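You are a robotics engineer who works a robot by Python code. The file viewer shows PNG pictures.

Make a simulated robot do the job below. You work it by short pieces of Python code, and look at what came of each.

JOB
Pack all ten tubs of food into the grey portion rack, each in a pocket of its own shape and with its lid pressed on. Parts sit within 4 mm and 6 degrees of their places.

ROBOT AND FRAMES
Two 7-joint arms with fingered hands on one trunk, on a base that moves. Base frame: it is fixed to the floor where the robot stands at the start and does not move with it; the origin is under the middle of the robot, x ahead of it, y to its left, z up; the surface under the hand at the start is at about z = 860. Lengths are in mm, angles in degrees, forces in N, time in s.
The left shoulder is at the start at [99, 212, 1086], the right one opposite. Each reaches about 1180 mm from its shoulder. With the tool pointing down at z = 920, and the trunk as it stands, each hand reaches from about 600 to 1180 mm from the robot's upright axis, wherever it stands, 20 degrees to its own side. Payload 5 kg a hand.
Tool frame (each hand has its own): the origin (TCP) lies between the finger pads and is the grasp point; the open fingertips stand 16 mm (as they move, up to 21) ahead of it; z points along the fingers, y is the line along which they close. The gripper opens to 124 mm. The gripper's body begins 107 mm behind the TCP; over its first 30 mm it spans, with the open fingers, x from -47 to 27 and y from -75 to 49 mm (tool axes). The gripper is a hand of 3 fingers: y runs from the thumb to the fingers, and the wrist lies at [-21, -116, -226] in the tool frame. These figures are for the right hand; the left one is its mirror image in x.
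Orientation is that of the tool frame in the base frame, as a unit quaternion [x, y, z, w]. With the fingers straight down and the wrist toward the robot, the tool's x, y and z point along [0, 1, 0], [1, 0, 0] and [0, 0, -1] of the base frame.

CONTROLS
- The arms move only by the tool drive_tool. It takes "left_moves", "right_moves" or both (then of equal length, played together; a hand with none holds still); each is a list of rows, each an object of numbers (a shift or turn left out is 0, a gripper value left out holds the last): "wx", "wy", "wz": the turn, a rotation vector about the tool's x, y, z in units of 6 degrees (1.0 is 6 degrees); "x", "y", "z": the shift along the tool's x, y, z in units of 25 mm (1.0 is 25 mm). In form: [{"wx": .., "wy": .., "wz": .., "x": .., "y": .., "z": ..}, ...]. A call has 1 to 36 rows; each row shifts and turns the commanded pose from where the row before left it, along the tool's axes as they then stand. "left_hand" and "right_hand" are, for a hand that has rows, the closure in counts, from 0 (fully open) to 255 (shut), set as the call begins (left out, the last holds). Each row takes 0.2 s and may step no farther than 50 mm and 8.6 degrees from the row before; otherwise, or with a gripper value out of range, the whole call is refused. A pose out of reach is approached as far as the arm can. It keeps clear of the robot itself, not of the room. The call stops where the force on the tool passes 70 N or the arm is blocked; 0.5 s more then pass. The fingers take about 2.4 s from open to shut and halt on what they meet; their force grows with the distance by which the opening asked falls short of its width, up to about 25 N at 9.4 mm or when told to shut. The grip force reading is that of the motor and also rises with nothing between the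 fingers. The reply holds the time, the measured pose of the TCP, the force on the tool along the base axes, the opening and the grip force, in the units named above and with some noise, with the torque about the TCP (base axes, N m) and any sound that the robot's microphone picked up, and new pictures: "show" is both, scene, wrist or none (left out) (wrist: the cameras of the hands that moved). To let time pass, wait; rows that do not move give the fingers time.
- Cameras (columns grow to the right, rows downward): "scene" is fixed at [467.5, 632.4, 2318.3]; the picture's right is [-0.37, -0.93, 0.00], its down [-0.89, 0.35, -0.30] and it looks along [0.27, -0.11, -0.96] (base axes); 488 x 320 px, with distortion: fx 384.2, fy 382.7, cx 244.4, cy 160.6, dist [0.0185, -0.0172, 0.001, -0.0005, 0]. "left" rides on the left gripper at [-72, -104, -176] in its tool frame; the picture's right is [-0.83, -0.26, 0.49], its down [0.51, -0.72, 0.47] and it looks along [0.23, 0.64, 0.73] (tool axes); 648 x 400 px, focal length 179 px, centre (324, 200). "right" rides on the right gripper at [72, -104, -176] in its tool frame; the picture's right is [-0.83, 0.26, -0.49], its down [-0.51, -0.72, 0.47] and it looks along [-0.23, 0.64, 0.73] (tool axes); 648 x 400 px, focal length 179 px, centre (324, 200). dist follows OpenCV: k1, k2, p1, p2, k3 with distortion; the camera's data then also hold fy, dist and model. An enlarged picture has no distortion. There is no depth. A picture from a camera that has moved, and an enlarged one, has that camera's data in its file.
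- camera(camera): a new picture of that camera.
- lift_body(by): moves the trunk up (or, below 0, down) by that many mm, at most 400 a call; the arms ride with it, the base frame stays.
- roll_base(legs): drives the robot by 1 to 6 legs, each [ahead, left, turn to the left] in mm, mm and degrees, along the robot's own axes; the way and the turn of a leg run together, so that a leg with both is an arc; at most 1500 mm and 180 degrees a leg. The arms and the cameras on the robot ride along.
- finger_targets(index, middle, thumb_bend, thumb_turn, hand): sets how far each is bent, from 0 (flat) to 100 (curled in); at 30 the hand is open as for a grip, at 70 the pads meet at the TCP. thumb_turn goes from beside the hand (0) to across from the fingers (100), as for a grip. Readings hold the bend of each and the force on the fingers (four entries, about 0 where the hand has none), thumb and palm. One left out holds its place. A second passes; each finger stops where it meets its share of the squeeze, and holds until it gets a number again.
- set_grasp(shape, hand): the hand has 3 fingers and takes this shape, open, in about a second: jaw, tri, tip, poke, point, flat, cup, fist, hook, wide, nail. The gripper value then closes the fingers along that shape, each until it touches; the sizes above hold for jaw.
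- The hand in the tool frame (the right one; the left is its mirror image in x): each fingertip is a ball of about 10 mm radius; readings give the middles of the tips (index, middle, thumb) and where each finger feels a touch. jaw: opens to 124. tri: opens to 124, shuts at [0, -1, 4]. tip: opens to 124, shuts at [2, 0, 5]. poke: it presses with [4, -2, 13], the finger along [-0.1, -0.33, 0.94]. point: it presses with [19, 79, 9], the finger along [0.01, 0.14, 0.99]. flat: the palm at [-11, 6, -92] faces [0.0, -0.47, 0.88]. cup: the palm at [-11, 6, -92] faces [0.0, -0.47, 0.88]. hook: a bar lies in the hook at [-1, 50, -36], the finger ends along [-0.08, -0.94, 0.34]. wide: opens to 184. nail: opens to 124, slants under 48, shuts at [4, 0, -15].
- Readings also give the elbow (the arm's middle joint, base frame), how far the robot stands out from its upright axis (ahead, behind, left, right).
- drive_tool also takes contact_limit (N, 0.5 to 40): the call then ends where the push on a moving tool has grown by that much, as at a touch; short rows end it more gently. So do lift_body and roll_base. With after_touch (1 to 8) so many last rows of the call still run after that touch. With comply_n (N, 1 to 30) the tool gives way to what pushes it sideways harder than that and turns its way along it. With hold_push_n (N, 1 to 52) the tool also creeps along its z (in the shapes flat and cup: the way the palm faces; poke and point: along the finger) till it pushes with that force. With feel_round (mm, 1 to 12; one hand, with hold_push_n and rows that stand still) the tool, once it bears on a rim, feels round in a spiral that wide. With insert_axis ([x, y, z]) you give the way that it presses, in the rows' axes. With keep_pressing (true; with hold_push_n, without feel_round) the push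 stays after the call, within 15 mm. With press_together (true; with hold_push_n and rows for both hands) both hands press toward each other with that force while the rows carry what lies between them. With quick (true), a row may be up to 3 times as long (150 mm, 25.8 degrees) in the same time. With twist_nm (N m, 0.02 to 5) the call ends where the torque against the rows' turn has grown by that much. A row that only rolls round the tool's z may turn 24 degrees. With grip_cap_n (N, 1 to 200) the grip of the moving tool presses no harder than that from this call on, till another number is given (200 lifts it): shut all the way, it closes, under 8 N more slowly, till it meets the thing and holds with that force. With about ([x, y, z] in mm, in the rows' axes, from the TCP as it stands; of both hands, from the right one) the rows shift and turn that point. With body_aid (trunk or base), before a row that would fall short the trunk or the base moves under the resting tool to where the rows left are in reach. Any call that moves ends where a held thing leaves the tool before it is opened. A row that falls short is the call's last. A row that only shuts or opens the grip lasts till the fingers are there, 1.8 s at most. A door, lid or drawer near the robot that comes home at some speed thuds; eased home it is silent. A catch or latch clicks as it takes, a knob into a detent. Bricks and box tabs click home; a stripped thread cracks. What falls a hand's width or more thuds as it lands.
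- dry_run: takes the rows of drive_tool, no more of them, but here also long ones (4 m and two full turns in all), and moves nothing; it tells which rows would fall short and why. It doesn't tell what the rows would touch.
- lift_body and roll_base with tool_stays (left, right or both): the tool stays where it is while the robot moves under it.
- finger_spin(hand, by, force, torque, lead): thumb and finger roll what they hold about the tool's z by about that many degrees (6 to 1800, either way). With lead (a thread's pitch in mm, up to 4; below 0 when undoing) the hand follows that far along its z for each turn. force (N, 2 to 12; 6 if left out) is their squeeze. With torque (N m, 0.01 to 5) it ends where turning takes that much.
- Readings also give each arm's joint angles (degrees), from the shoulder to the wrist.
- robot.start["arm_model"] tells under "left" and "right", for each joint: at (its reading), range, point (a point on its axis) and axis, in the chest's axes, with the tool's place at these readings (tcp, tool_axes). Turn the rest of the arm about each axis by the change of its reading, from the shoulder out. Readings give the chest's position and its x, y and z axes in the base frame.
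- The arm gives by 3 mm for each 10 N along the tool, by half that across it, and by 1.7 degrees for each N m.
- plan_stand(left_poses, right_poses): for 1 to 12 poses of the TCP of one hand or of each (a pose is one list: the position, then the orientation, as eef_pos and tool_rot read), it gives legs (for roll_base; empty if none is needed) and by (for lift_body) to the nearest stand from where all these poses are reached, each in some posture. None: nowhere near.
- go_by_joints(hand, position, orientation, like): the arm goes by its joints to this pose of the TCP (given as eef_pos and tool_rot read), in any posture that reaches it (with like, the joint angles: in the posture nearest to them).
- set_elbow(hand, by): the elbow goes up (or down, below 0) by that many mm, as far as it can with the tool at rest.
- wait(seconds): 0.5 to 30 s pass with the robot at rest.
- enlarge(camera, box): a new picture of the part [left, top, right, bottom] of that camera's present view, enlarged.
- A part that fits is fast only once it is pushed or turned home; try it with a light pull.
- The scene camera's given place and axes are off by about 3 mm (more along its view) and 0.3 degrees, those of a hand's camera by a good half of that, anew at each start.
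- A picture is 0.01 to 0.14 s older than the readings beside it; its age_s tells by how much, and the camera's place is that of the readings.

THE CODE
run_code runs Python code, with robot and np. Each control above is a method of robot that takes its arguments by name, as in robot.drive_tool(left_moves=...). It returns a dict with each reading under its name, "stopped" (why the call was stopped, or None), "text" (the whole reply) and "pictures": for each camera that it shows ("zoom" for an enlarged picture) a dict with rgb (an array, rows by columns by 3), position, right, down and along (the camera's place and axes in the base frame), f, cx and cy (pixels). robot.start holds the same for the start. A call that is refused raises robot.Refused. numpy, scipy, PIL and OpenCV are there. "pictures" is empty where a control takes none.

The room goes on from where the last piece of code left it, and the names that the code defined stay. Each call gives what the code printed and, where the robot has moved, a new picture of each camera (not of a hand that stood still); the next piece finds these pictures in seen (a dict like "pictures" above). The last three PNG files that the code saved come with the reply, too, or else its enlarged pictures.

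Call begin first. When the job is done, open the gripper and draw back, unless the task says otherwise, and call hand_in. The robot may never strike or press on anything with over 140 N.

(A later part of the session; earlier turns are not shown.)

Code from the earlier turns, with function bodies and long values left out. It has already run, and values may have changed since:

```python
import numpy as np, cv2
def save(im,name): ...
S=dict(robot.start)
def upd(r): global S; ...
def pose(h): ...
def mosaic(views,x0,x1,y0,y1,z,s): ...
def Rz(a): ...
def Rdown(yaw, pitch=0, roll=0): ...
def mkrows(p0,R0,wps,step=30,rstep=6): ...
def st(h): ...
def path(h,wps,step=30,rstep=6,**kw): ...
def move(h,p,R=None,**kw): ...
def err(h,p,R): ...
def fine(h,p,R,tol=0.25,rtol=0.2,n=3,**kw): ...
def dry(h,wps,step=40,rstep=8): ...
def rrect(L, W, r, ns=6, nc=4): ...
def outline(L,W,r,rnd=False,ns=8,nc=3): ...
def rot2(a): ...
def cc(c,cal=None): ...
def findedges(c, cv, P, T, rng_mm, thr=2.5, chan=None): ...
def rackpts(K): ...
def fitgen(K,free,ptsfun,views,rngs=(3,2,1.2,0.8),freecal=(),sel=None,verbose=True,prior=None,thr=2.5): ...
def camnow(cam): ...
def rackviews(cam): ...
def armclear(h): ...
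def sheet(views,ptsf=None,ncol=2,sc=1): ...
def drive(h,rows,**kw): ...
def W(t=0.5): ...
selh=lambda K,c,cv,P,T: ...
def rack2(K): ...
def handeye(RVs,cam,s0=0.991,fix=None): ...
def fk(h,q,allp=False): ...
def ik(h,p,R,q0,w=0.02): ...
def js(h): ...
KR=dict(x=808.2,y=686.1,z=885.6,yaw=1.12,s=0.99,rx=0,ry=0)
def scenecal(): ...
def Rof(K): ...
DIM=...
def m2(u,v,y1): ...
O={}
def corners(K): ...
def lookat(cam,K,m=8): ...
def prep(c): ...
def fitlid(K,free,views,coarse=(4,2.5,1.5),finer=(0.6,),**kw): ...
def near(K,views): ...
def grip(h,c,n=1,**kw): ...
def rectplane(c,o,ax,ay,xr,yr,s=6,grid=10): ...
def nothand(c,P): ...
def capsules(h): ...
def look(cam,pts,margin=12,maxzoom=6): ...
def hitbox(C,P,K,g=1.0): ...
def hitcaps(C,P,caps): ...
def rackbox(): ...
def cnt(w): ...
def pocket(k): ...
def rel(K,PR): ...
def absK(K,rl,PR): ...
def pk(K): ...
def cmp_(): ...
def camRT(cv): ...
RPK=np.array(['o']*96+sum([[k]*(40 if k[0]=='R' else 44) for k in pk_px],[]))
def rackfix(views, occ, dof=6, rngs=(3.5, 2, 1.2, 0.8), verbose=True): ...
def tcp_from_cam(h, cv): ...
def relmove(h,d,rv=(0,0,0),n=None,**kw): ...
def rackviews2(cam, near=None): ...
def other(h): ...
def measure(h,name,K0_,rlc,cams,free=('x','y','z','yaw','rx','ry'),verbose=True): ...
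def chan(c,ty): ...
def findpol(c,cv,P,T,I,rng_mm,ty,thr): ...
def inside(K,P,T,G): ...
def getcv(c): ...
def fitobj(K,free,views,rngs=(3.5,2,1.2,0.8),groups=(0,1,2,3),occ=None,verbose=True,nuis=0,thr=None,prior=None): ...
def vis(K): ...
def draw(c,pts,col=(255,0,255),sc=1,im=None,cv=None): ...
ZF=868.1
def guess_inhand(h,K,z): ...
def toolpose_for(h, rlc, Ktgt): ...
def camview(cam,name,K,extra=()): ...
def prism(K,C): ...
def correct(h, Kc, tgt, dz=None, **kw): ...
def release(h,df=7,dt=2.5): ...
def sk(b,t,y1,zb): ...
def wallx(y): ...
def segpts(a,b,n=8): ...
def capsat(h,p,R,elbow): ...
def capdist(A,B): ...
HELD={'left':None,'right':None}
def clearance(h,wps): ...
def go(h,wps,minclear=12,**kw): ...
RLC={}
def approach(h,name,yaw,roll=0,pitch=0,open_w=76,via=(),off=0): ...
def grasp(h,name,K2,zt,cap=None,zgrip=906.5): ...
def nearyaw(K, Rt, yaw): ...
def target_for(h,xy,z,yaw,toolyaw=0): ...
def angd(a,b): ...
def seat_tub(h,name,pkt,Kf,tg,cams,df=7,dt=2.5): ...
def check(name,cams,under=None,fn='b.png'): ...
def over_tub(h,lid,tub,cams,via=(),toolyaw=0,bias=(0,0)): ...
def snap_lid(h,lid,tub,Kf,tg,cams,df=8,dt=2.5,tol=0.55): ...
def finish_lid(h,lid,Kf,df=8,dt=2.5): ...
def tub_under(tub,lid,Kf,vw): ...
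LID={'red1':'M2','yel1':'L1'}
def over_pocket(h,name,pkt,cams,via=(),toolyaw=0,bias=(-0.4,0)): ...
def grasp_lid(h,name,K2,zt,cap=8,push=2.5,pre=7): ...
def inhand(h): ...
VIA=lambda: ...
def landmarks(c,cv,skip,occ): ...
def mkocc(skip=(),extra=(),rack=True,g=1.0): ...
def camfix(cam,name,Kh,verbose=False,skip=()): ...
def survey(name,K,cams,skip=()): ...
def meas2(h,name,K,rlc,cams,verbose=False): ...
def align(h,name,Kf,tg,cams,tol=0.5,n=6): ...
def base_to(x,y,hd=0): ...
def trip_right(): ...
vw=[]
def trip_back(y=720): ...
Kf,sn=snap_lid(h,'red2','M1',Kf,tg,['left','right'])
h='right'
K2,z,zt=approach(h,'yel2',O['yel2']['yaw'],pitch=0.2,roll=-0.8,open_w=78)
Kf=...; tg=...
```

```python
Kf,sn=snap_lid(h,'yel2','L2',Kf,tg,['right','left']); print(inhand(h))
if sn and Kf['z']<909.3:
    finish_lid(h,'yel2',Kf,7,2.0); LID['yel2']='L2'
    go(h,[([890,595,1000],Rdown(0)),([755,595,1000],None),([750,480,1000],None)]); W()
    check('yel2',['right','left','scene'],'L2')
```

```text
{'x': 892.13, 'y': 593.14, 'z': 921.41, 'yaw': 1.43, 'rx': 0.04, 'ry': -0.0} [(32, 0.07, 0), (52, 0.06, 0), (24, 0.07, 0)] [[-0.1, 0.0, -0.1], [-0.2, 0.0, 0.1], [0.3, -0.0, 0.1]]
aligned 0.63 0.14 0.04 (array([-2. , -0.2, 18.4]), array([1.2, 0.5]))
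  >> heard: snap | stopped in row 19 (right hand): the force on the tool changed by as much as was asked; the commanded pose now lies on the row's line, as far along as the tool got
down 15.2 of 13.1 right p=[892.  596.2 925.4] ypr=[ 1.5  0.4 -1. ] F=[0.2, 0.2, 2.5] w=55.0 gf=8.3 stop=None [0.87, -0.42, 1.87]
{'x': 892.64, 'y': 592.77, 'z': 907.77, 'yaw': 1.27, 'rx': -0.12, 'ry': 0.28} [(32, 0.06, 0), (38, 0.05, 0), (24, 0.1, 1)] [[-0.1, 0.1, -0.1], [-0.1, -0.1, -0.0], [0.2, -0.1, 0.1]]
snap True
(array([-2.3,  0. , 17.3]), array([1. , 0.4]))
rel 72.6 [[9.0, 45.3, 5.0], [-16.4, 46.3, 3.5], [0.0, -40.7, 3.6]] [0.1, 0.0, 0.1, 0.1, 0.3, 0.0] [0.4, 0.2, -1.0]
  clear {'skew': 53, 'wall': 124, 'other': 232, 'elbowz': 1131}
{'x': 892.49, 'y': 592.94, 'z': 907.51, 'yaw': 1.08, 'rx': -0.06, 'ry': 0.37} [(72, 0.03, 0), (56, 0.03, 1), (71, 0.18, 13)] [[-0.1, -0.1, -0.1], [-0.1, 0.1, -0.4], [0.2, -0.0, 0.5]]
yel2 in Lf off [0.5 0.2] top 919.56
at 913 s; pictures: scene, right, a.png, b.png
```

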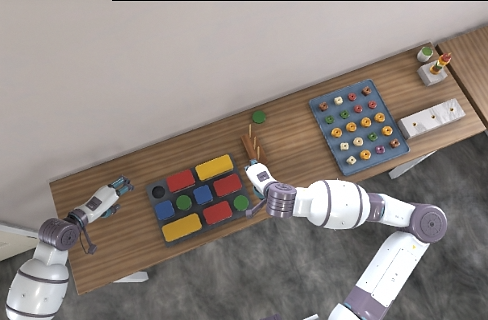

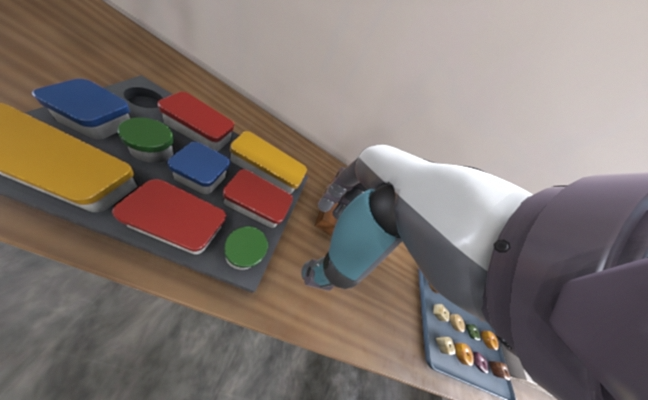

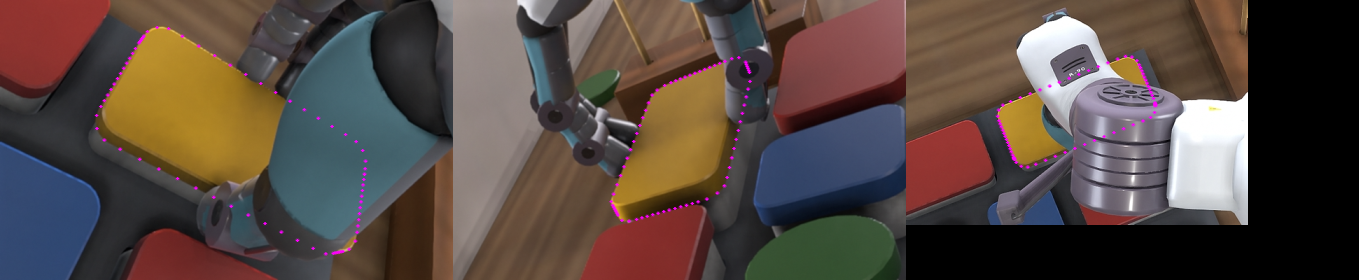

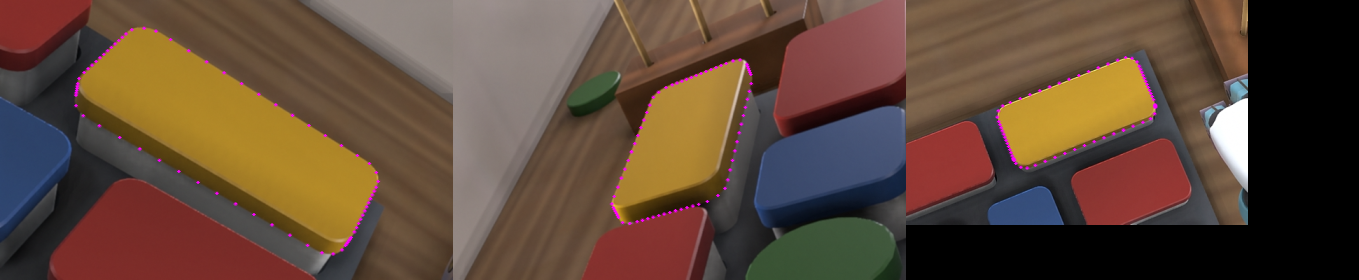

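```python
check('red3',['right','left','scene'],'M3')
for l,t in LID.items(): O[t].update(x=O[l]['x'],y=O[l]['y'])
go('right',[([745,450,1080],None),([722,350,1150],Rdown(15))])
go('left',[(np.r_[pose('left')[0][:2],1100],None),([775,850,1130],Rdown(-55))])
base_to(150,-10,-20); js('left'); js('right')
h='left'
go(h,[([960,-230,1100],Rdown(-80,0,5))])
K2,z,zt=approach(h,'R3',-80,roll=5,open_w=67,via=[([1040,-300,1090],Rdown(-80,0,5)),([1045,-411,1090],None)]); js(h)
save(sheet([z],vis(K2),1),'a.png')
```

```text
{'x': 809.91, 'y': 571.46, 'z': 907.6, 'yaw': 1.18, 'rx': 0.17, 'ry': 0.25} [(72, 0.04, 0), (57, 0.07, 2), (72, 0.15, 8)] [[0.0, -0.2, 0.0], [0.0, 0.2, -0.3], [-0.0, 0.1, 0.3]]
red3 in Mm off [-0.53 -0.68] top 919.65
  clear {'skew': 52, 'wall': 268, 'other': 392, 'elbowz': 1140}
  clear {'skew': 376, 'wall': 153, 'other': 393, 'elbowz': 1113}
base [153.6, -8.1, -20.0] None
left p=[ 841.6  -96.  1130. ] ypr=[-74.4   0.    0. ] F=[0.6, 0.4, 1.1] w=67.7 gf=0.1 stop=None [149.3, 56.0, -84.8, 108.8, 109.5, -71.4, 2.2] [699.7, 416.7, 1206.0]
right p=[ 627.5 -550.2 1150.9] ypr=[-4.1 -0.2  0.1] F=[-0.5, 0.1, 0.0] w=74.8 gf=0.2 stop=None [143.5, 74.2, -70.1, 116.4, 93.4, -87.6, 28.8] [165.8, -719.6, 1144.5]
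  clear {'skew': 90, 'wall': 103, 'other': 340, 'elbowz': 1207}
  clear {'skew': 26, 'wall': 20, 'other': 302, 'elbowz': 1135}
{'x': 1045.35, 'y': -412.46} [(63, 0.08, 7)] 
left p=[1042.  -411.2  945.3] ypr=[-80.2   0.4   5.1] F=[-0.4, 0.3, 0.1] w=66.4 gf=0.1 stop=None elbow [789.9, 73.5, 1134.9]
left p=[1042.  -411.2  945.3] ypr=[-80.2   0.4   5.1] F=[-0.4, 0.3, 0.1] w=66.4 gf=0.1 stop=None [131.7, 14.6, -89.7, 57.1, 101.3, -58.1, -21.2] [789.9, 73.5, 1134.9]
at 932 s; pictures: scene, right, left, b.png, a.png
```

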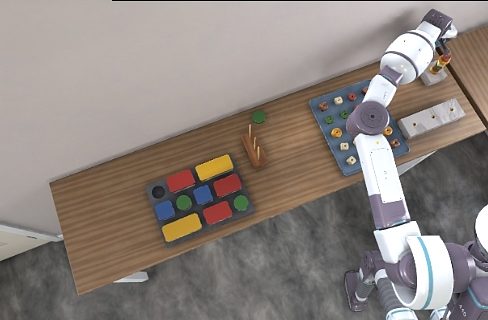

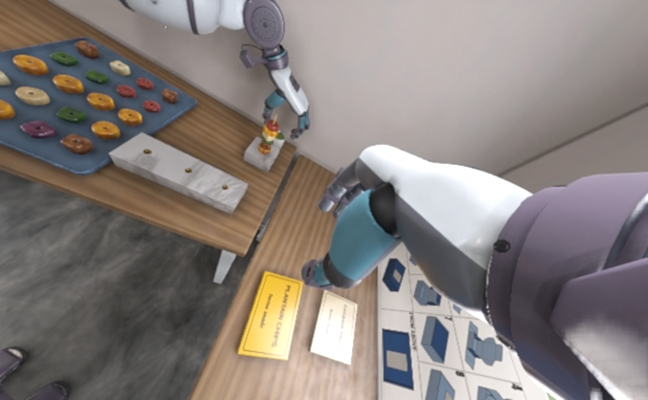

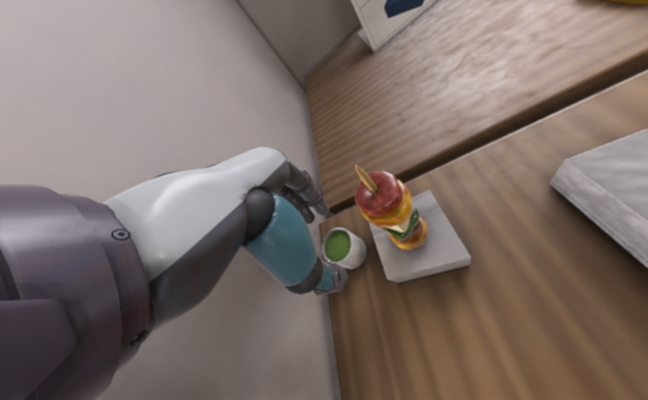

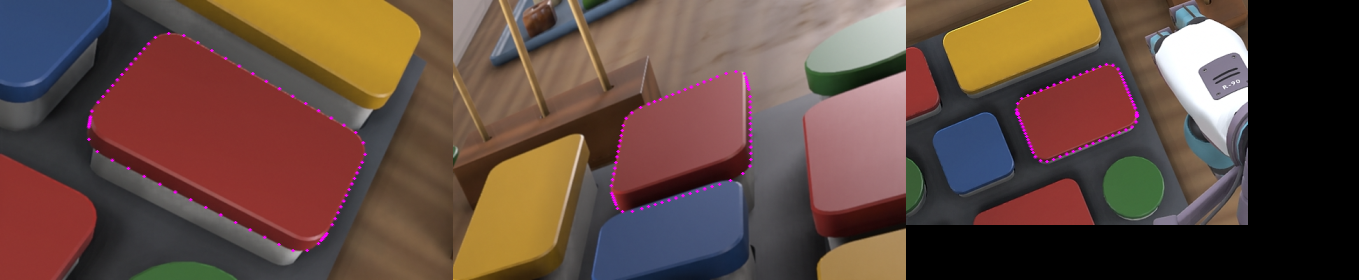

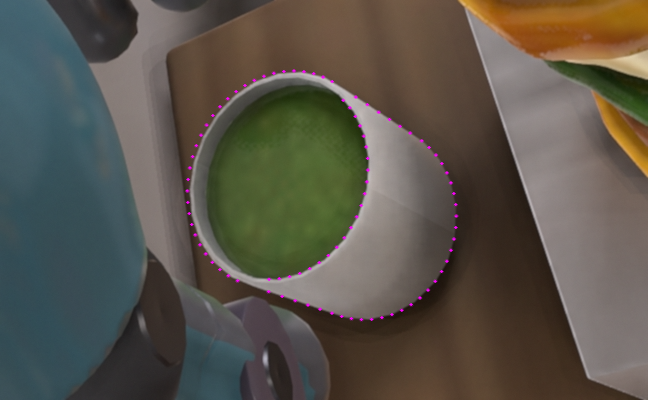

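```python
grasp(h,'R3',K2,zt,cap=10,zgrip=905); print(inhand(h))
go('left',[(np.r_[pose('left')[0][:2],990],None),([1035,-270,1040],None),([840,-100,1130],Rdown(-70,0,5))],step=22)
base_to(85,740,0); js('left'); js('right')
go('right',[([735,420,1080],Rdown(20,-5)),([760,560,1040],Rdown(35,-15))]); js('right')
Kf,tg=over_pocket(h,'R3','Rf',['left','right'],bias=(0.2,0)); print(inhand(h))
```

```text
left p=[1041.6 -412.6  906.4] ypr=[-80.2   0.4   5.1] F=[-0.4, 0.0, 0.1] w=38.7 gf=7.2 stop=None [[-8.9, 27.5, 4.8], [14.2, 27.8, 4.9], [0.0, -33.0, 4.0]] [3.9, 2.6, 0.0, 0.0, 6.6, 0.1]
{'x': 1043.8, 'y': -407.39} [(43, 0.06, 1)] 
lifted [-0.49, -0.12, -0.72] [5.8, 3.2, 0.0, 0.1, 9.8, 0.0] 38.0
(array([-2. , -2.6, 44.4]), array([-5. ,  0.2]))
  clear {'skew': 22, 'wall': 25, 'other': 299, 'elbowz': 1142}
base [78.4, 736.1, 0.4] None
left p=[ 752.2  895.  1130.6] ypr=[-49.5  -0.    5. ] F=[-0.6, 0.3, -1.3] w=37.8 gf=9.9 stop=None [152.1, 55.9, -86.6, 112.5, 102.8, -71.0, 9.1] [439.9, 1332.7, 1217.6]
right p=[ 710.5  399.2 1150.4] ypr=[16.  -0.1  0.1] F=[0.5, 0.6, -0.3] w=74.8 gf=0.1 stop=None [144.9, 74.3, -71.8, 116.3, 93.6, -87.2, 28.7] [331.5, 78.6, 1147.8]
  clear {'skew': 76, 'wall': 266, 'other': 236, 'elbowz': 1114}
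right p=[ 760.9  557.8 1040.5] ypr=[ 35.  -15.2  -0. ] F=[1.1, -0.1, -0.4] w=74.8 gf=0.1 stop=None [129.3, 69.3, -74.6, 126.0, 79.6, -56.7, 28.1] [380.5, 95.8, 1112.4]
  clear {'skew': 308, 'wall': 132, 'other': 111, 'elbowz': 1212}
left p=[890.4 821.8 937.9] ypr=[-0.1  0.2  5.3] F=[-0.2, -0.6, -1.4] w=37.2 gf=9.8 stop=None [143.0, 36.1, -102.9, 104.8, 65.9, -75.0, 71.1] [564.6, 1209.7, 1201.6]
{'x': 887.52, 'y': 827.46, 'z': 890.04, 'rx': 1.02, 'ry': 2.12} [(45, 0.05, 4), (56, 0.16, 3)] [[-0.2, -0.5, -0.1], [0.2, 0.5, 0.2], [0.0, 0.0, 0.0]]
{'x': 887.5932700102721, 'y': 823.6204170984433, 'z': 892.6, 'yaw': 80.0}
(array([ 1.1, -3.9, 47.3]), array([-7.3, -1.3]))
at 960 s; pictures: scene, right, left, a.png
```

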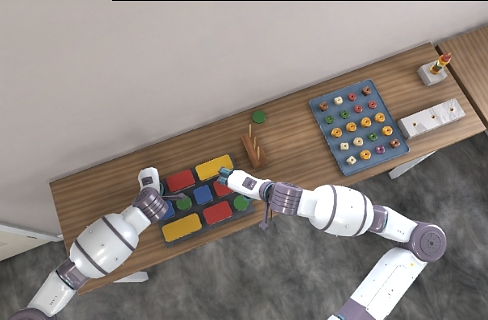

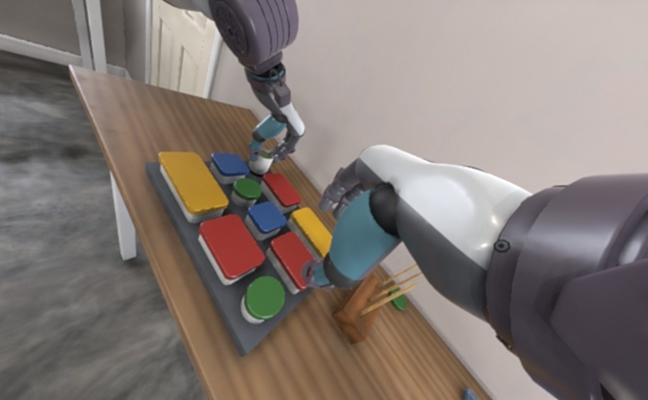

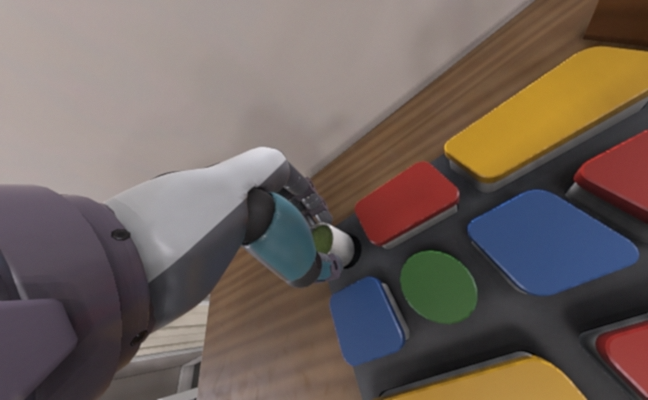

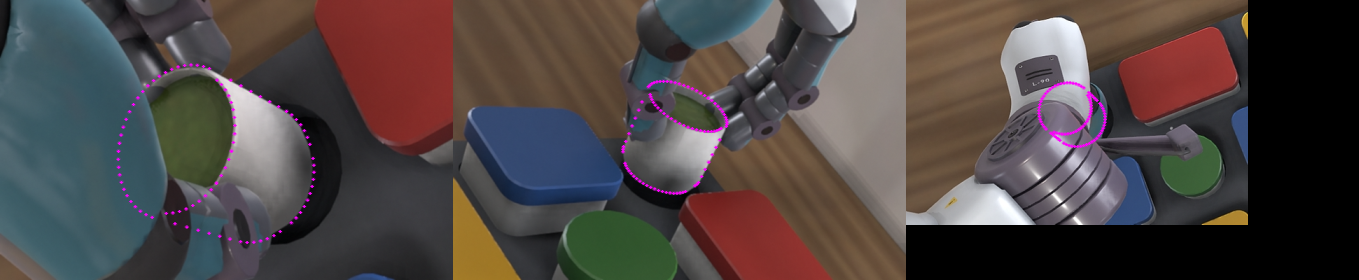

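```python
print(S[h+'_fingertips'],S[h+'_finger forces'])
seat_tub(h,'R3','Rf',Kf,tg,['left','right'],df=7,dt=3)
go(h,[([888,825,1000],Rdown(0)),([880,990,1000],Rdown(-40,-10))]); W()
check('R3',['left','right','scene'])
```

```text
[[-8.6, 25.7, 5.3], [14.9, 29.6, 4.9], [0.2, -32.2, 4.4]] [4.2, 5.6, 0.1, 0.0, 8.8, 0.0]
{'x': 888.23, 'y': 823.51, 'z': 892.35, 'rx': -0.12, 'ry': 0.36} [(45, 0.06, 4), (55, 0.18, 1)] [[-0.2, -0.4, -0.1], [0.2, 0.4, 0.1], [0.0, 0.0, 0.0]]
aligned 0.65 0.0 0.36 (array([ 1.3, -3.8, 47.7]), array([-7.4, -1.4]))
  >> stopped in row 15 (left hand): the force on the tool changed by as much as was asked; the commanded pose now lies on the row's line, as far along as the tool got
down 22.9 of 24.2 left p=[890.1 815.3 916.7] ypr=[-0.1 -1.5  7. ] F=[0.3, 0.3, 0.9] w=37.2 gf=10.4 stop=None [-0.08, -0.12, 0.91]
force [-0.08, -0.12, 0.91]
rel 56.5 [[-7.1, 35.2, 4.2], [15.0, 39.1, 4.3], [1.7, -34.4, 4.0]] [0.0, 0.0, 0.0, 0.0, 0.0, 0.1] [0.6, 0.9, 0.0]
  clear {'skew': 314, 'wall': 128, 'other': 115, 'elbowz': 1140}
{'x': 888.38, 'y': 824.85, 'z': 867.18, 'rx': 0.55, 'ry': 0.09} [(61, 0.07, 0), (61, 0.06, 2), (61, 0.06, 0)] [[-0.2, -0.2, 0.1], [-0.2, 0.1, -0.1], [0.4, 0.1, 0.0]]
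R3 in Rf off [0.99 1.23] top 916.18
at 971 s; pictures: scene, left, b.png
```

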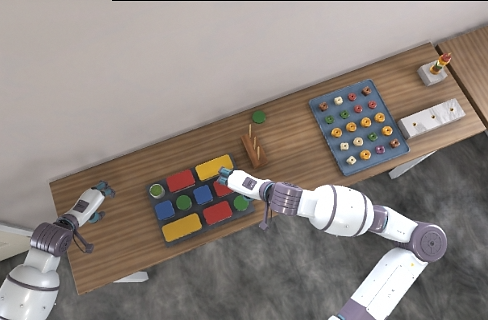

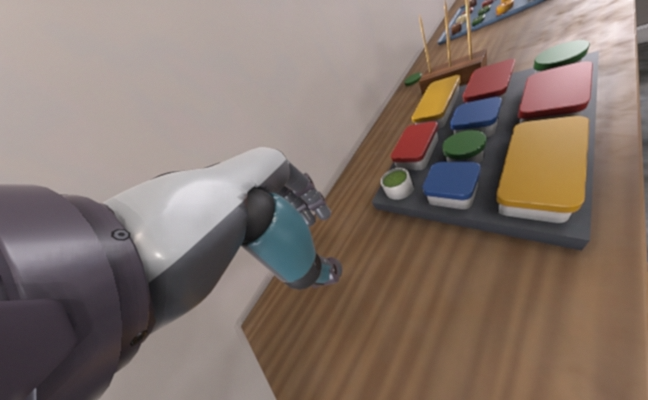

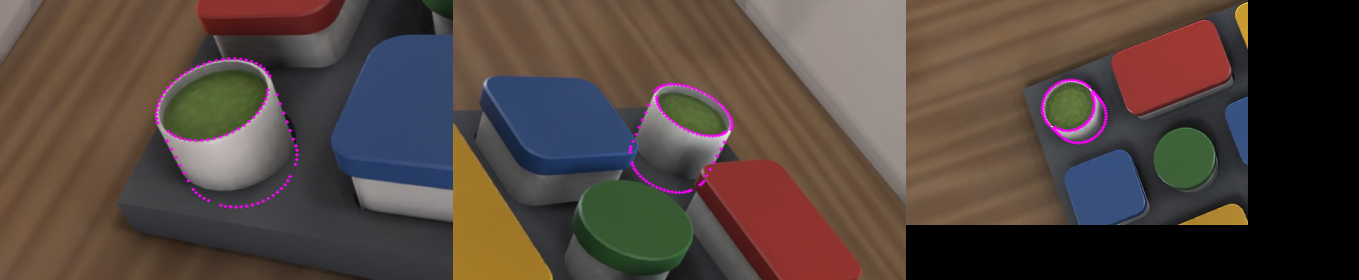

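```python
go('left',[([900,1100,1000],Rdown(-60,-20))])
go('right',[([740,500,1060],Rdown(25,-5)),([730,300,1060],Rdown(25,-5))])
def sceneviews():
    return [look('scene',[[KR['x']+dx+a,KR['y']+dy+b,900] for a in(-45,45) for b in(-65,65)],8) for dy in(-125,0,125) for dx in(-85,0,85)]
vs=sceneviews(); oc=mkocc([],[],False,2)
Kr,_=fitgen(KR,['x','y','yaw'],rack2,vs,rngs=(2,1.2,0.8),sel=lambda K,c,cv,P,T:(RPK=='o')&~oc(c,cv,P)); print(pk(Kr),pk(KR))
K=O['R3']; c=np.array([K['x'],K['y'],K['z']])+Rof(K).apply([0,0,49]); print(c); O['R3']=dict(K,x=c[0],y=c[1],z=c[2]-49,rx=0,ry=0)
base_to(100,640)
h='right'
K2,z,zt=approach(h,'grn2',79,pitch=0.2,roll=-2,open_w=72,via=[([850,220,1030],Rdown(70)),([1030,250,1020],Rdown(79,0,-2))]); js(h)
save(sheet([z],vis(K2),1),'a.png')
```

```text
clear {'skew': 546, 'wall': 138, 'other': 380, 'elbowz': 1096}
  clear {'skew': 69, 'wall': 273, 'other': 485, 'elbowz': 1101}
n 149 med|r| 0.11 per view [(25, 0.15), (23, 0.2), (19, 0.12), (10, 0.3), (3, 0.01), (8, 0.03), (21, 0.07), (21, 0.06), (19, 0.03)]
{'x': 808.1, 'y': 685.96, 'z': 885.6, 'yaw': 1.1, 'rx': 0.0, 'ry': 0.0} {'x': 808.2, 'y': 686.1, 'z': 885.6, 'yaw': 1.12, 'rx': 0.0, 'ry': 0.0}
[888.85985485 824.84015137 916.18148669]
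base [100.3, 645.5, 0.0] None
  clear {'skew': 53, 'wall': 7, 'other': 529, 'elbowz': 1067}
{'x': 1042.81, 'y': 347.02} [(35, 0.08, 0)] 
right p=[1041.4  349.3  908.1] ypr=[79.1  0.  -2. ] F=[-0.1, 0.1, 0.7] w=71.4 gf=0.0 stop=None elbow [599.7, 167.1, 1062.8]
right p=[1041.4  349.3  908.1] ypr=[79.1  0.  -2. ] F=[-0.1, 0.1, 0.7] w=71.4 gf=0.0 stop=None [121.0, 37.5, -71.0, 52.4, 109.6, -82.8, -65.7] [599.7, 167.1, 1062.8]
at 984 s; pictures: scene, right, left, a.png
```

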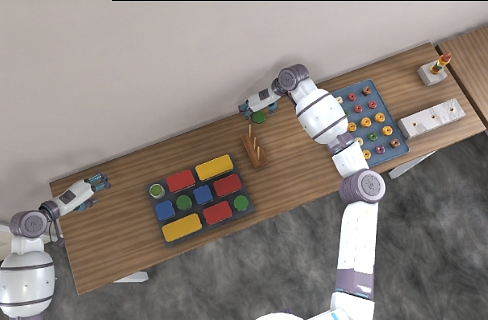

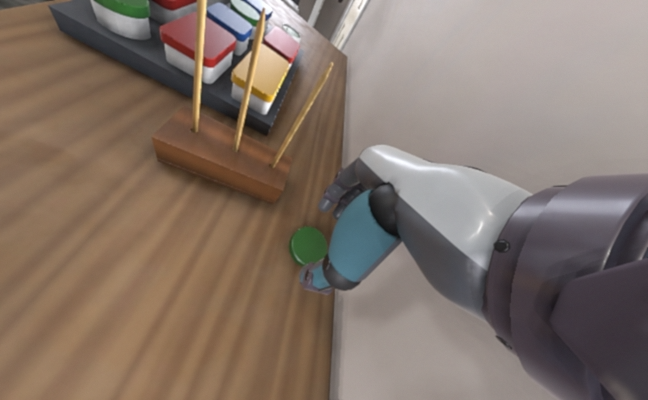

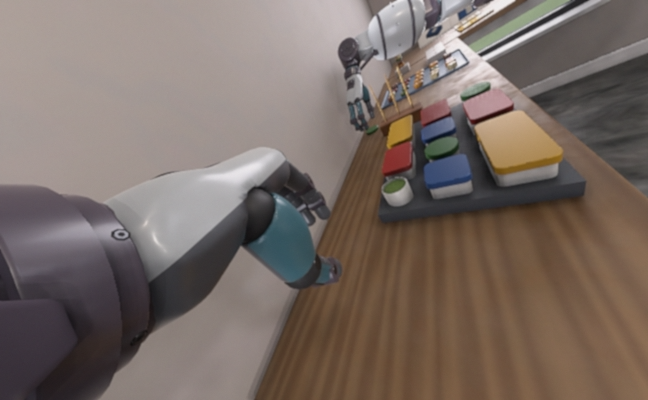

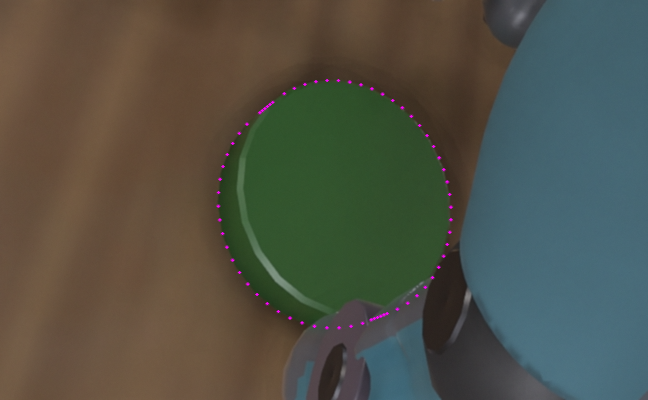

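```python
Ks=fitobj(dict(O['R3'],z=ZF),['x','y'],vs,groups=(0,2),rngs=(1.5,0.8))
grasp_lid(h,'grn2',K2,zt); print(inhand(h))
O['R3']=dict(O['R3'],x=(Ks['x']+O['R3']['x'])/2,y=(Ks['y']+O['R3']['y'])/2,z=867.8)
Kf,tg=over_tub(h,'grn2','R3',['right','left'],via=[(np.r_[pose(h)[0][:2]-[4,0],960],None),([1025,250,985],None),([820,240,985],Rdown(45)),([755,330,985],Rdown(0)),([760,640,985],None)]); print(inhand(h),S[h+'_grip_width'])
Kf,vw,RLC[h]=meas2(h,'grn2',Kf,RLC[h],['right','left'],True); Kt=tub_under('R3','grn2',Kf,vw)
```

```text
{'x': 888.25, 'y': 824.64} [(17, 0.08, 0), (40, 0.07, 0), (54, 0.06, 0), (54, 0.07, 0)] 
pre [[9.6, 40.2, 4.6], [-15.0, 40.2, 4.5], [-0.1, -41.1, 3.0]] [0.0, 0.1, 0.0, 0.1, 0.1, 0.0] [1039.1  348.2  877.7]
  >> stopped in row 4 (right hand): the force on the tool changed by as much as was asked; the commanded pose now lies on the row's line, as far along as the tool got
touch right p=[1039.   348.3  877. ] ypr=[79.1  0.  -2. ] F=[0.7, 0.9, 0.3] w=61.1 gf=0.2 stop=stopped in row 4 (right hand): the force on the tool changed by as much as was asked; the commanded pose now lies on the row's line, as far along as the tool got [0.4, 0.1, 0.0, 0.1, 0.1, 0.1]
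push right p=[1040.1  349.1  876.4] ypr=[79.1 -0.1 -2. ] F=[0.9, 0.7, 2.5] w=60.7 gf=0.1 stop=None [2.1, 0.1, 0.0, 0.1, 0.0, 0.0]
right p=[1039.7  349.1  876.7] ypr=[79.   0.3 -2. ] F=[-0.1, 0.0, 2.7] w=45.4 gf=8.3 stop=None [[7.3, 29.8, 5.3], [-15.4, 31.4, 4.9], [0.5, -35.4, 3.9]] [5.8, 3.0, 0.1, 0.0, 7.0, 0.0]
{'x': 1044.47, 'y': 347.19} [(28, 0.06, 2)] 
lifted [-0.14, 0.04, 0.31] [4.2, 2.6, 0.0, 0.0, 6.9, 0.0] 45.2 [[7.3, 29.8, 5.3], [-15.4, 31.4, 4.9], [0.5, -35.4, 3.9]]
(array([-3.6, -0.4, 17.4]), array([2. , 0.2]))
  clear {'skew': 44, 'wall': 11, 'other': 77, 'elbowz': 1076}
  >> stopped in row 15 (right hand): the held thing left the tool; the commanded pose is now the measured one
STOPPED stopped in row 15 (right hand): the held thing left the tool; the commanded pose is now the measured one
Traceback (most recent call last):
  File "code105", line 5, in <module>
    Kf,tg=over_tub(h,'grn2','R3',['right','left'],via=[(np.r_[pose(h)[0][:2]-[4,0],960],None),([1025,250,985],None),([820,240,985],Rdown(45)),([755,330,985],Rdown(0)),([760,640,985],None)]); print(inhand(h),S[h+'_grip_width'])
          ~~~~~~~~^^^^^^^^^^^^^^^^^^^^^^^^^^^^^^^^^^^^^^^^^^^^^^^^^^^^^^^^^^^^^^^^^^^^^^^^^^^^^^^^^^^^^^^^^^^^^^^^^^^^^^^^^^^^^^^^^^^^^^^^^^^^^^^^^^^^^^^^^^^^^^^^^^^^^^^^^^^^^^^^^^^^^^^^^^^
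  File "code58", line 6, in over_tub
    go(h,list(via)+[(p+[0,0,32],R),(p,R)],step=25,rstep=5.5); W(); js(h)
    ~~^^^^^^^^^^^^^^^^^^^^^^^^^^^^^^^^^^^^^^^^^^^^^^^^^^^^^^
  File "code53", line 48, in go
    if r['stopped']: raise RuntimeError('stopped '+str(r['stopped'])+st(h))
                     ^^^^^^^^^^^^^^^^^^^^^^^^^^^^^^^^^^^^^^^^^^^^^^^^^^^^^^
RuntimeError: stopped stopped in row 15 (right hand): the held thing left the tool; the commanded pose is now the measured oneright p=[888.8 830.9 945.2] ypr=[-0.   0.1 -1.9] F=[-0.7, -0.6, -0.6] w=26.4 gf=0.0 stop=stopped in row 15 (right hand): the held thing left the tool; the commanded pose is now the measured one
at 1005 s; pictures: scene, right, a.png
```

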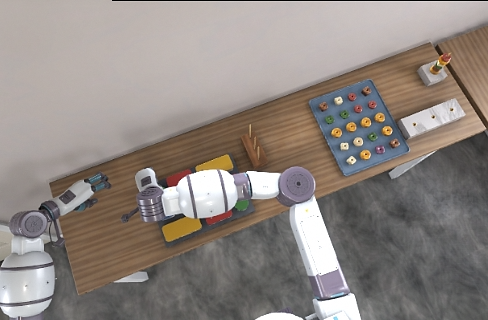

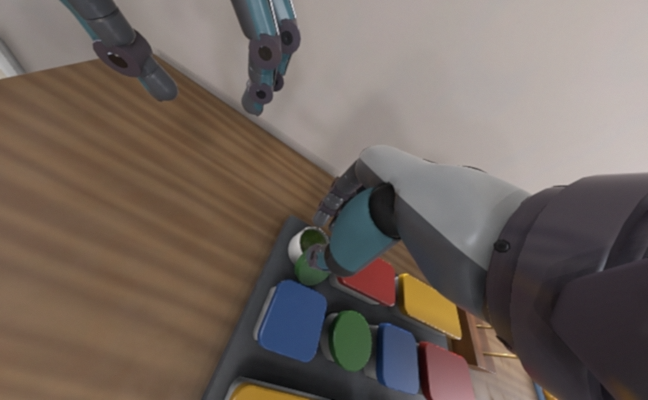

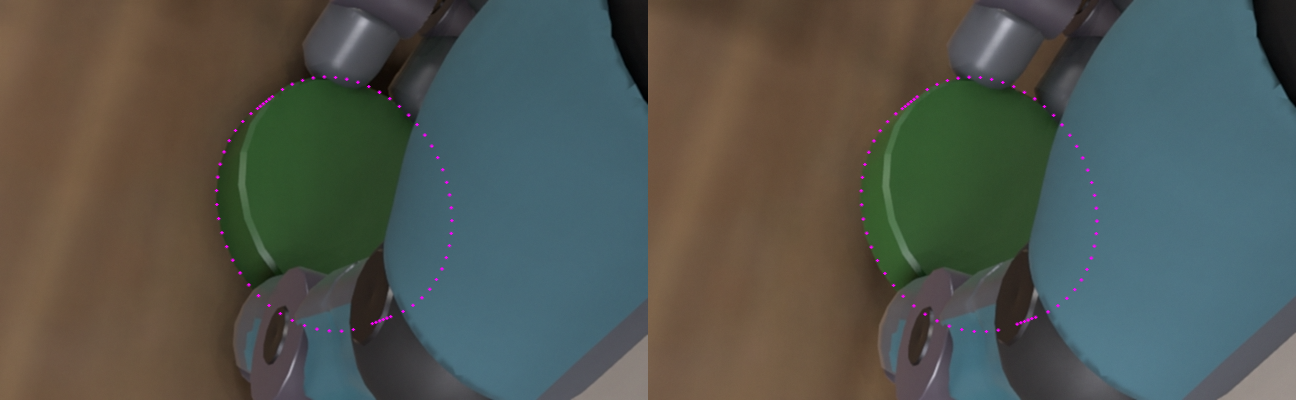

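```python
HELD[h]=None; W(); print(st(h),S[h+'_finger forces'],S[h+'_fingertips'])
P=[[860+a,825+b,z_] for a in(-55,55) for b in(-45,45) for z_ in(885,935)]
a=look('left',P,5); b=look('right',P,5)
save(sheet([a,b]),'a.png')
```

```text
right p=[889.  828.9 946.6] ypr=[-0.2  0.2 -1.8] F=[-0.4, 0.9, 1.0] w=0.1 gf=8.3 stop=None [0.1, 0.0, 0.0, 0.0, 0.0, 0.0] [[7.9, 5.5, 4.9], [-15.7, 5.1, 3.7], [-1.0, -6.4, 2.8]]
at 1007 s; pictures: scene, right, a.png
```

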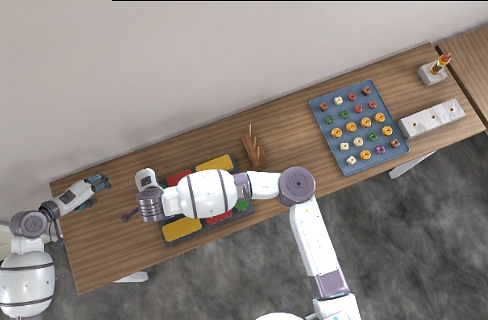

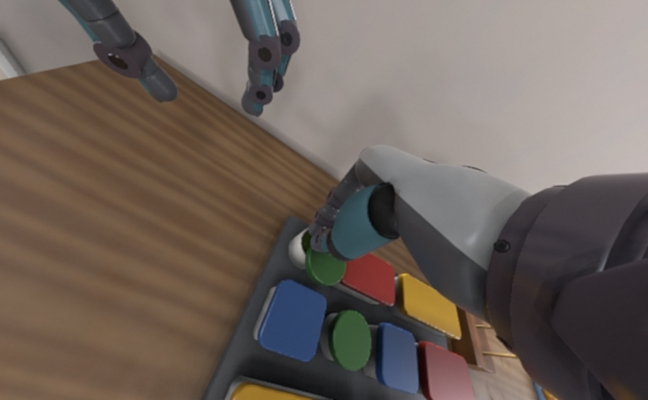

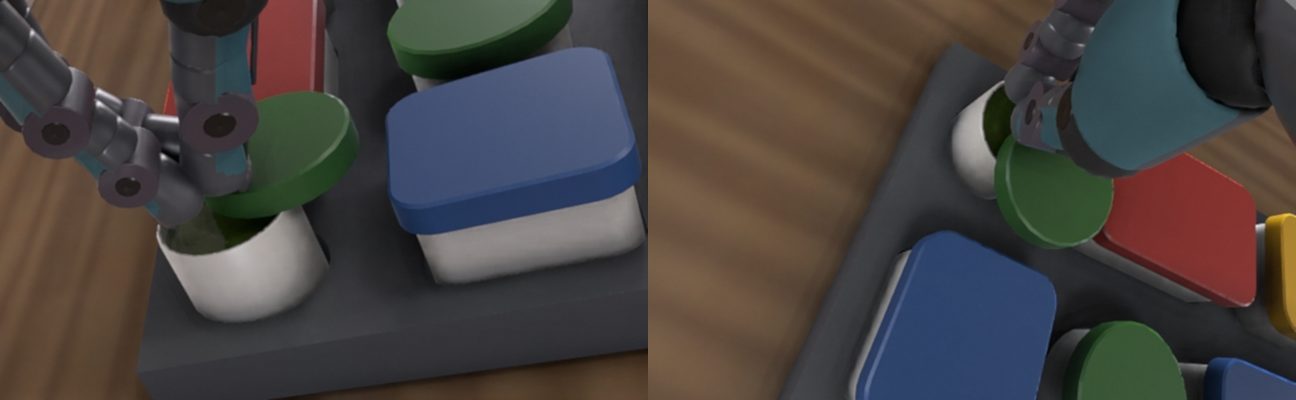

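```python
relmove(h,[0,0,40],step=8); go(h,[([860,700,1020],Rdown(0))]); grip(h,cnt(76)); W()
K=dict(DIM['lR'],ty='lR',x=870,y=800,z=919.5,yaw=0,rx=0,ry=0)
vw=survey('grn2',K,['right','left','scene'])
save(sheet(vw,vis(K),2),'a.png')
save(rectplane(vw[2],np.array([870,800,930.]),np.array([0,-1.,0]),np.array([-1.,0,0]),(-70,70),(-70,70),5),'b.png')
```

```text
clear {'skew': 140, 'wall': 142, 'other': 118, 'elbowz': 1139}
at 1015 s; pictures: scene, right, a.png, b.png
```

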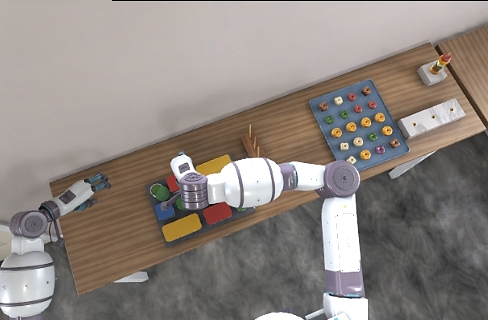

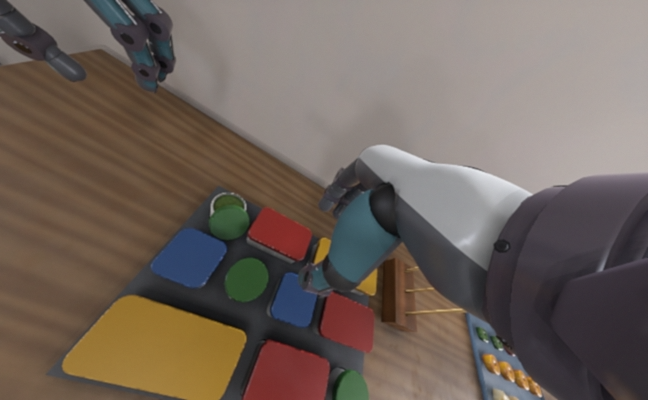

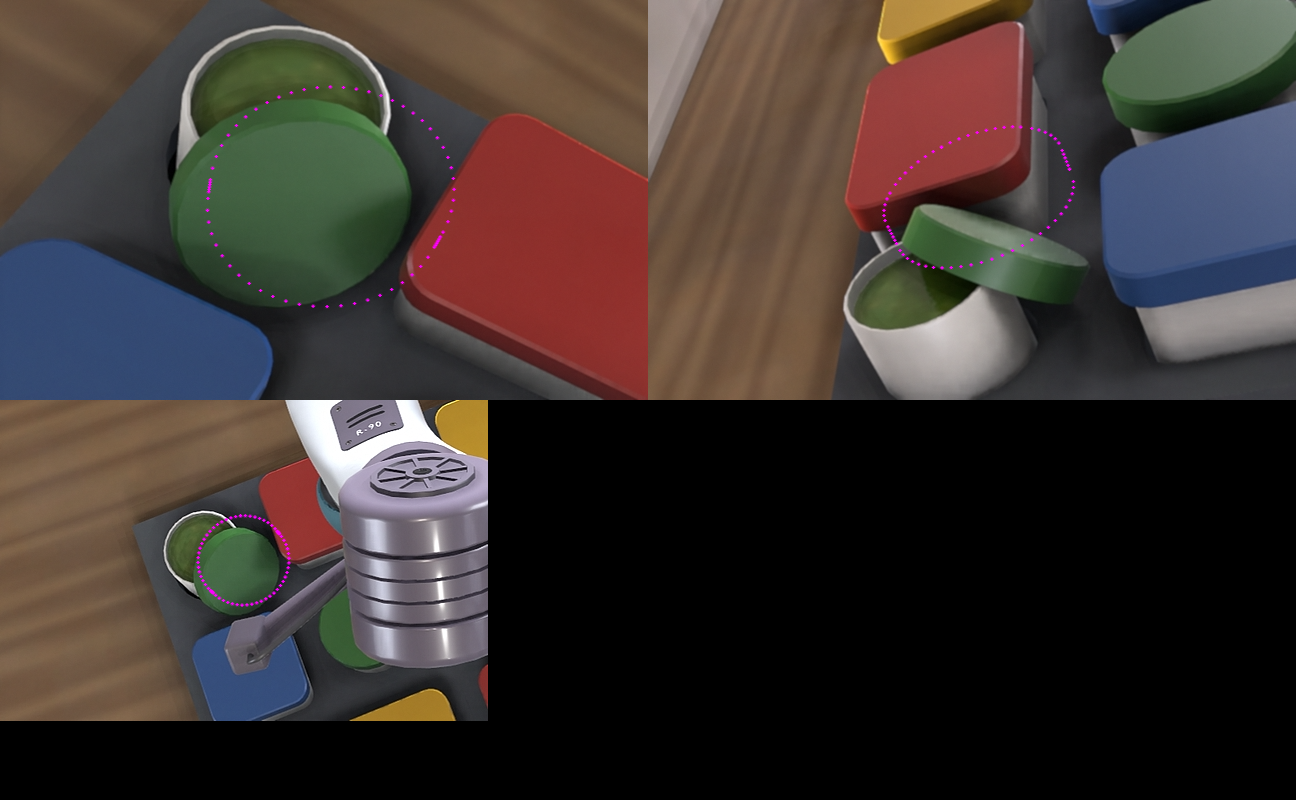

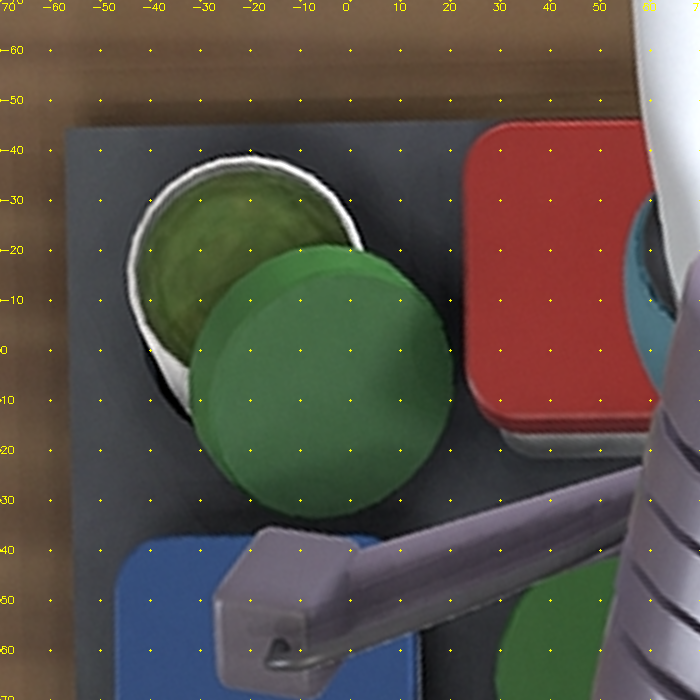

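```python
best=None
for ry in(-25,-35,-45):
    K=dict(DIM['lR'],ty='lR',x=870,y=808,z=912,yaw=0,rx=10,ry=ry)
    try: Kq=fitobj(K,['x','y','z','rx','ry'],vw,occ=mkocc(['grn2','R3']),rngs=(6,4,2.5,1.2,0.8),nuis=0.8)
    except Exception as e: print(e); continue
    sc_=sum(q[0]-2*q[2] for q in Kq['q'])
    if best is None or sc_>best[0]: best=(sc_,Kq)
K=best[1]; print(Rof(K).apply([0,0,1]))
W(3); vw2=survey('grn2',K,['right','left','scene']); K3=fitobj(K,['x','y','z','rx','ry'],vw2,occ=mkocc(['grn2','R3']),rngs=(4,2.5,1.2,0.8),nuis=0.8)
save(sheet(vw2,vis(K3),2),'a.png')
```

```text
{'x': 872.02, 'y': 809.48, 'z': 907.07, 'rx': 20.3, 'ry': -45.19} [(56, 0.16, 14), (35, 0.19, 11), (41, 0.28, 15)] [[-0.2, -0.0, -0.0], [0.4, -0.1, 0.1], [-0.2, 0.1, -0.1]]
{'x': 871.54, 'y': 809.12, 'z': 907.31, 'rx': 18.2, 'ry': -43.4} [(52, 0.17, 15), (36, 0.26, 11), (42, 0.32, 12)] [[-0.3, -0.0, -0.1], [0.4, -0.0, 0.1], [-0.1, 0.1, -0.0]]
{'x': 871.4, 'y': 809.0, 'z': 907.5, 'rx': 17.45, 'ry': -43.44} [(53, 0.17, 15), (36, 0.33, 15), (42, 0.3, 16)] [[-0.4, -0.0, -0.1], [0.5, -0.0, 0.1], [-0.1, 0.0, -0.0]]
[-0.65266659 -0.31236664  0.69025604]
{'x': 872.85, 'y': 810.85, 'z': 904.84, 'rx': 27.0, 'ry': -42.8} [(67, 0.09, 0), (46, 0.09, 1), (41, 0.07, 1)] [[0.0, -0.1, -0.1], [-0.2, -0.2, 0.1], [0.2, 0.3, 0.1]]
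at 1018 s; pictures: scene, a.png
```

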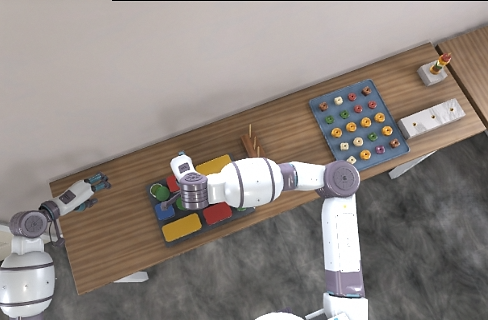

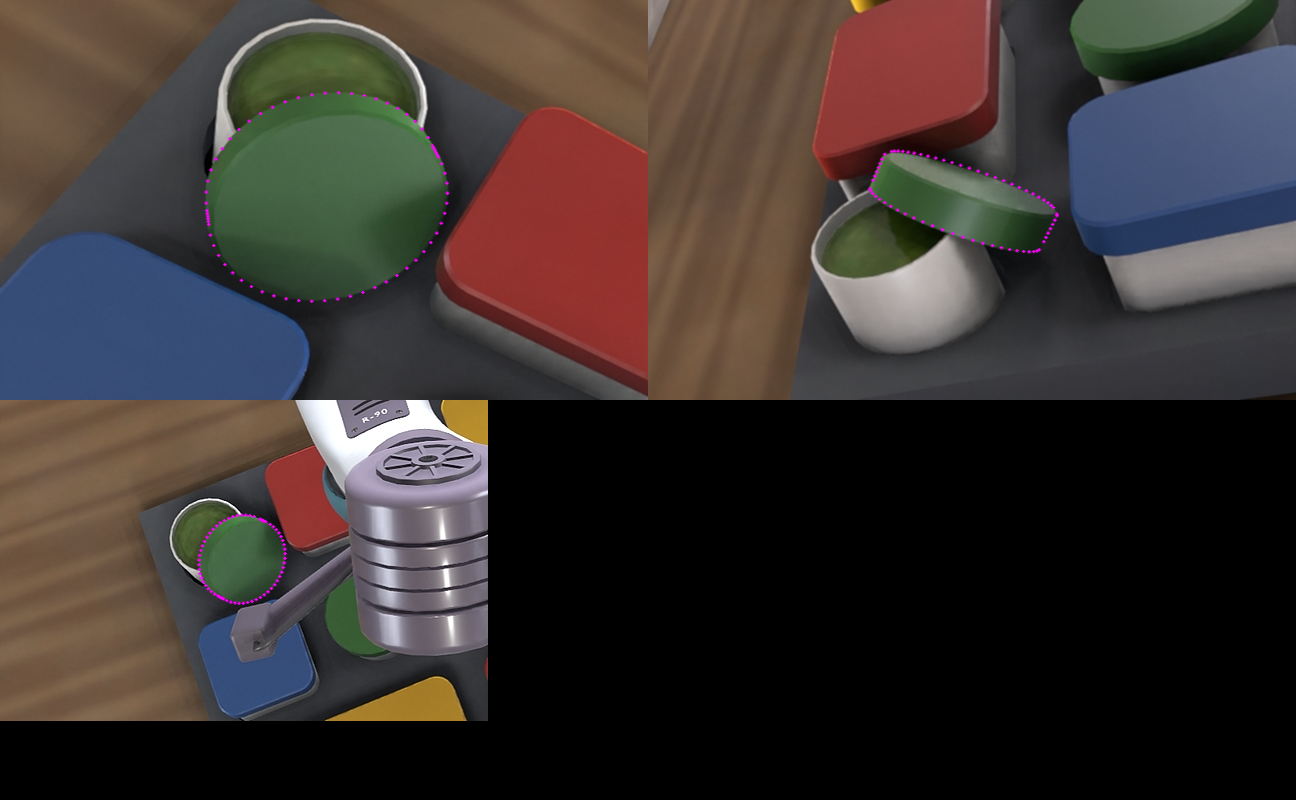

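```python
O['grn2']=K3; GL=dict(K3)
go('left',[([800,1060,1080],Rdown(-10))])
for shp in('tri','tip'):
    r=upd(robot.set_grasp(shape=shp,hand='left')); print(shp,S['left_fingertips'],S['left_bend'])
    for w in(66,52):
        grip('left',cnt(w),2,grip_cap_n=8); W(); print(w,S['left_grip_width'],S['left_fingertips'],S['left_bend'])
go('right',[([780,720,1060],Rdown(55,-35))])
p,R=pose('left'); z=look('right',[p+[a,0,b] for a in(-80,80) for b in(-25,90)],5); print(z['position'],p)
save(rectplane(z,p,R.apply([0,1,0]),R.apply([0,0,1]),(-90,100),(-100,30),5),'a.png')
```

```text
clear {'skew': 532, 'wall': 133, 'other': 209, 'elbowz': 1107}
tri [[-12.0, 71.0, 4.1], [13.8, 71.1, 5.2], [0.2, -69.5, 2.6]] [30.0, 30.0, 33.0, 98.0]
66 65.7 [[-12.5, 41.3, 5.0], [12.3, 42.8, 5.3], [0.7, -44.4, 3.6]] [49.0, 49.0, 49.0, 100.0]
52 52.7 [[-11.6, 36.3, 4.9], [13.3, 35.9, 5.5], [-0.2, -36.5, 4.4]] [53.0, 53.0, 53.0, 100.0]
tip [[-1.1, 70.2, 2.2], [13.0, -4.1, -53.2], [-1.6, -69.7, 3.6]] [32.0, 91.0, 34.0, 97.0]
66 66.1 [[0.1, 41.8, 4.8], [12.4, -4.3, -56.1], [0.5, -43.8, 4.4]] [48.0, 93.0, 48.0, 100.0]
52 52.6 [[0.1, 36.1, 5.0], [12.9, -4.7, -57.3], [-0.3, -37.0, 3.1]] [52.0, 93.0, 53.0, 100.0]
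  clear {'skew': 169, 'wall': 167, 'other': 222, 'elbowz': 1069}
[ 612.8  606.9 1144.3] [ 801.  1058.9 1080.6]
at 1034 s; pictures: scene, right, left, a.png
```

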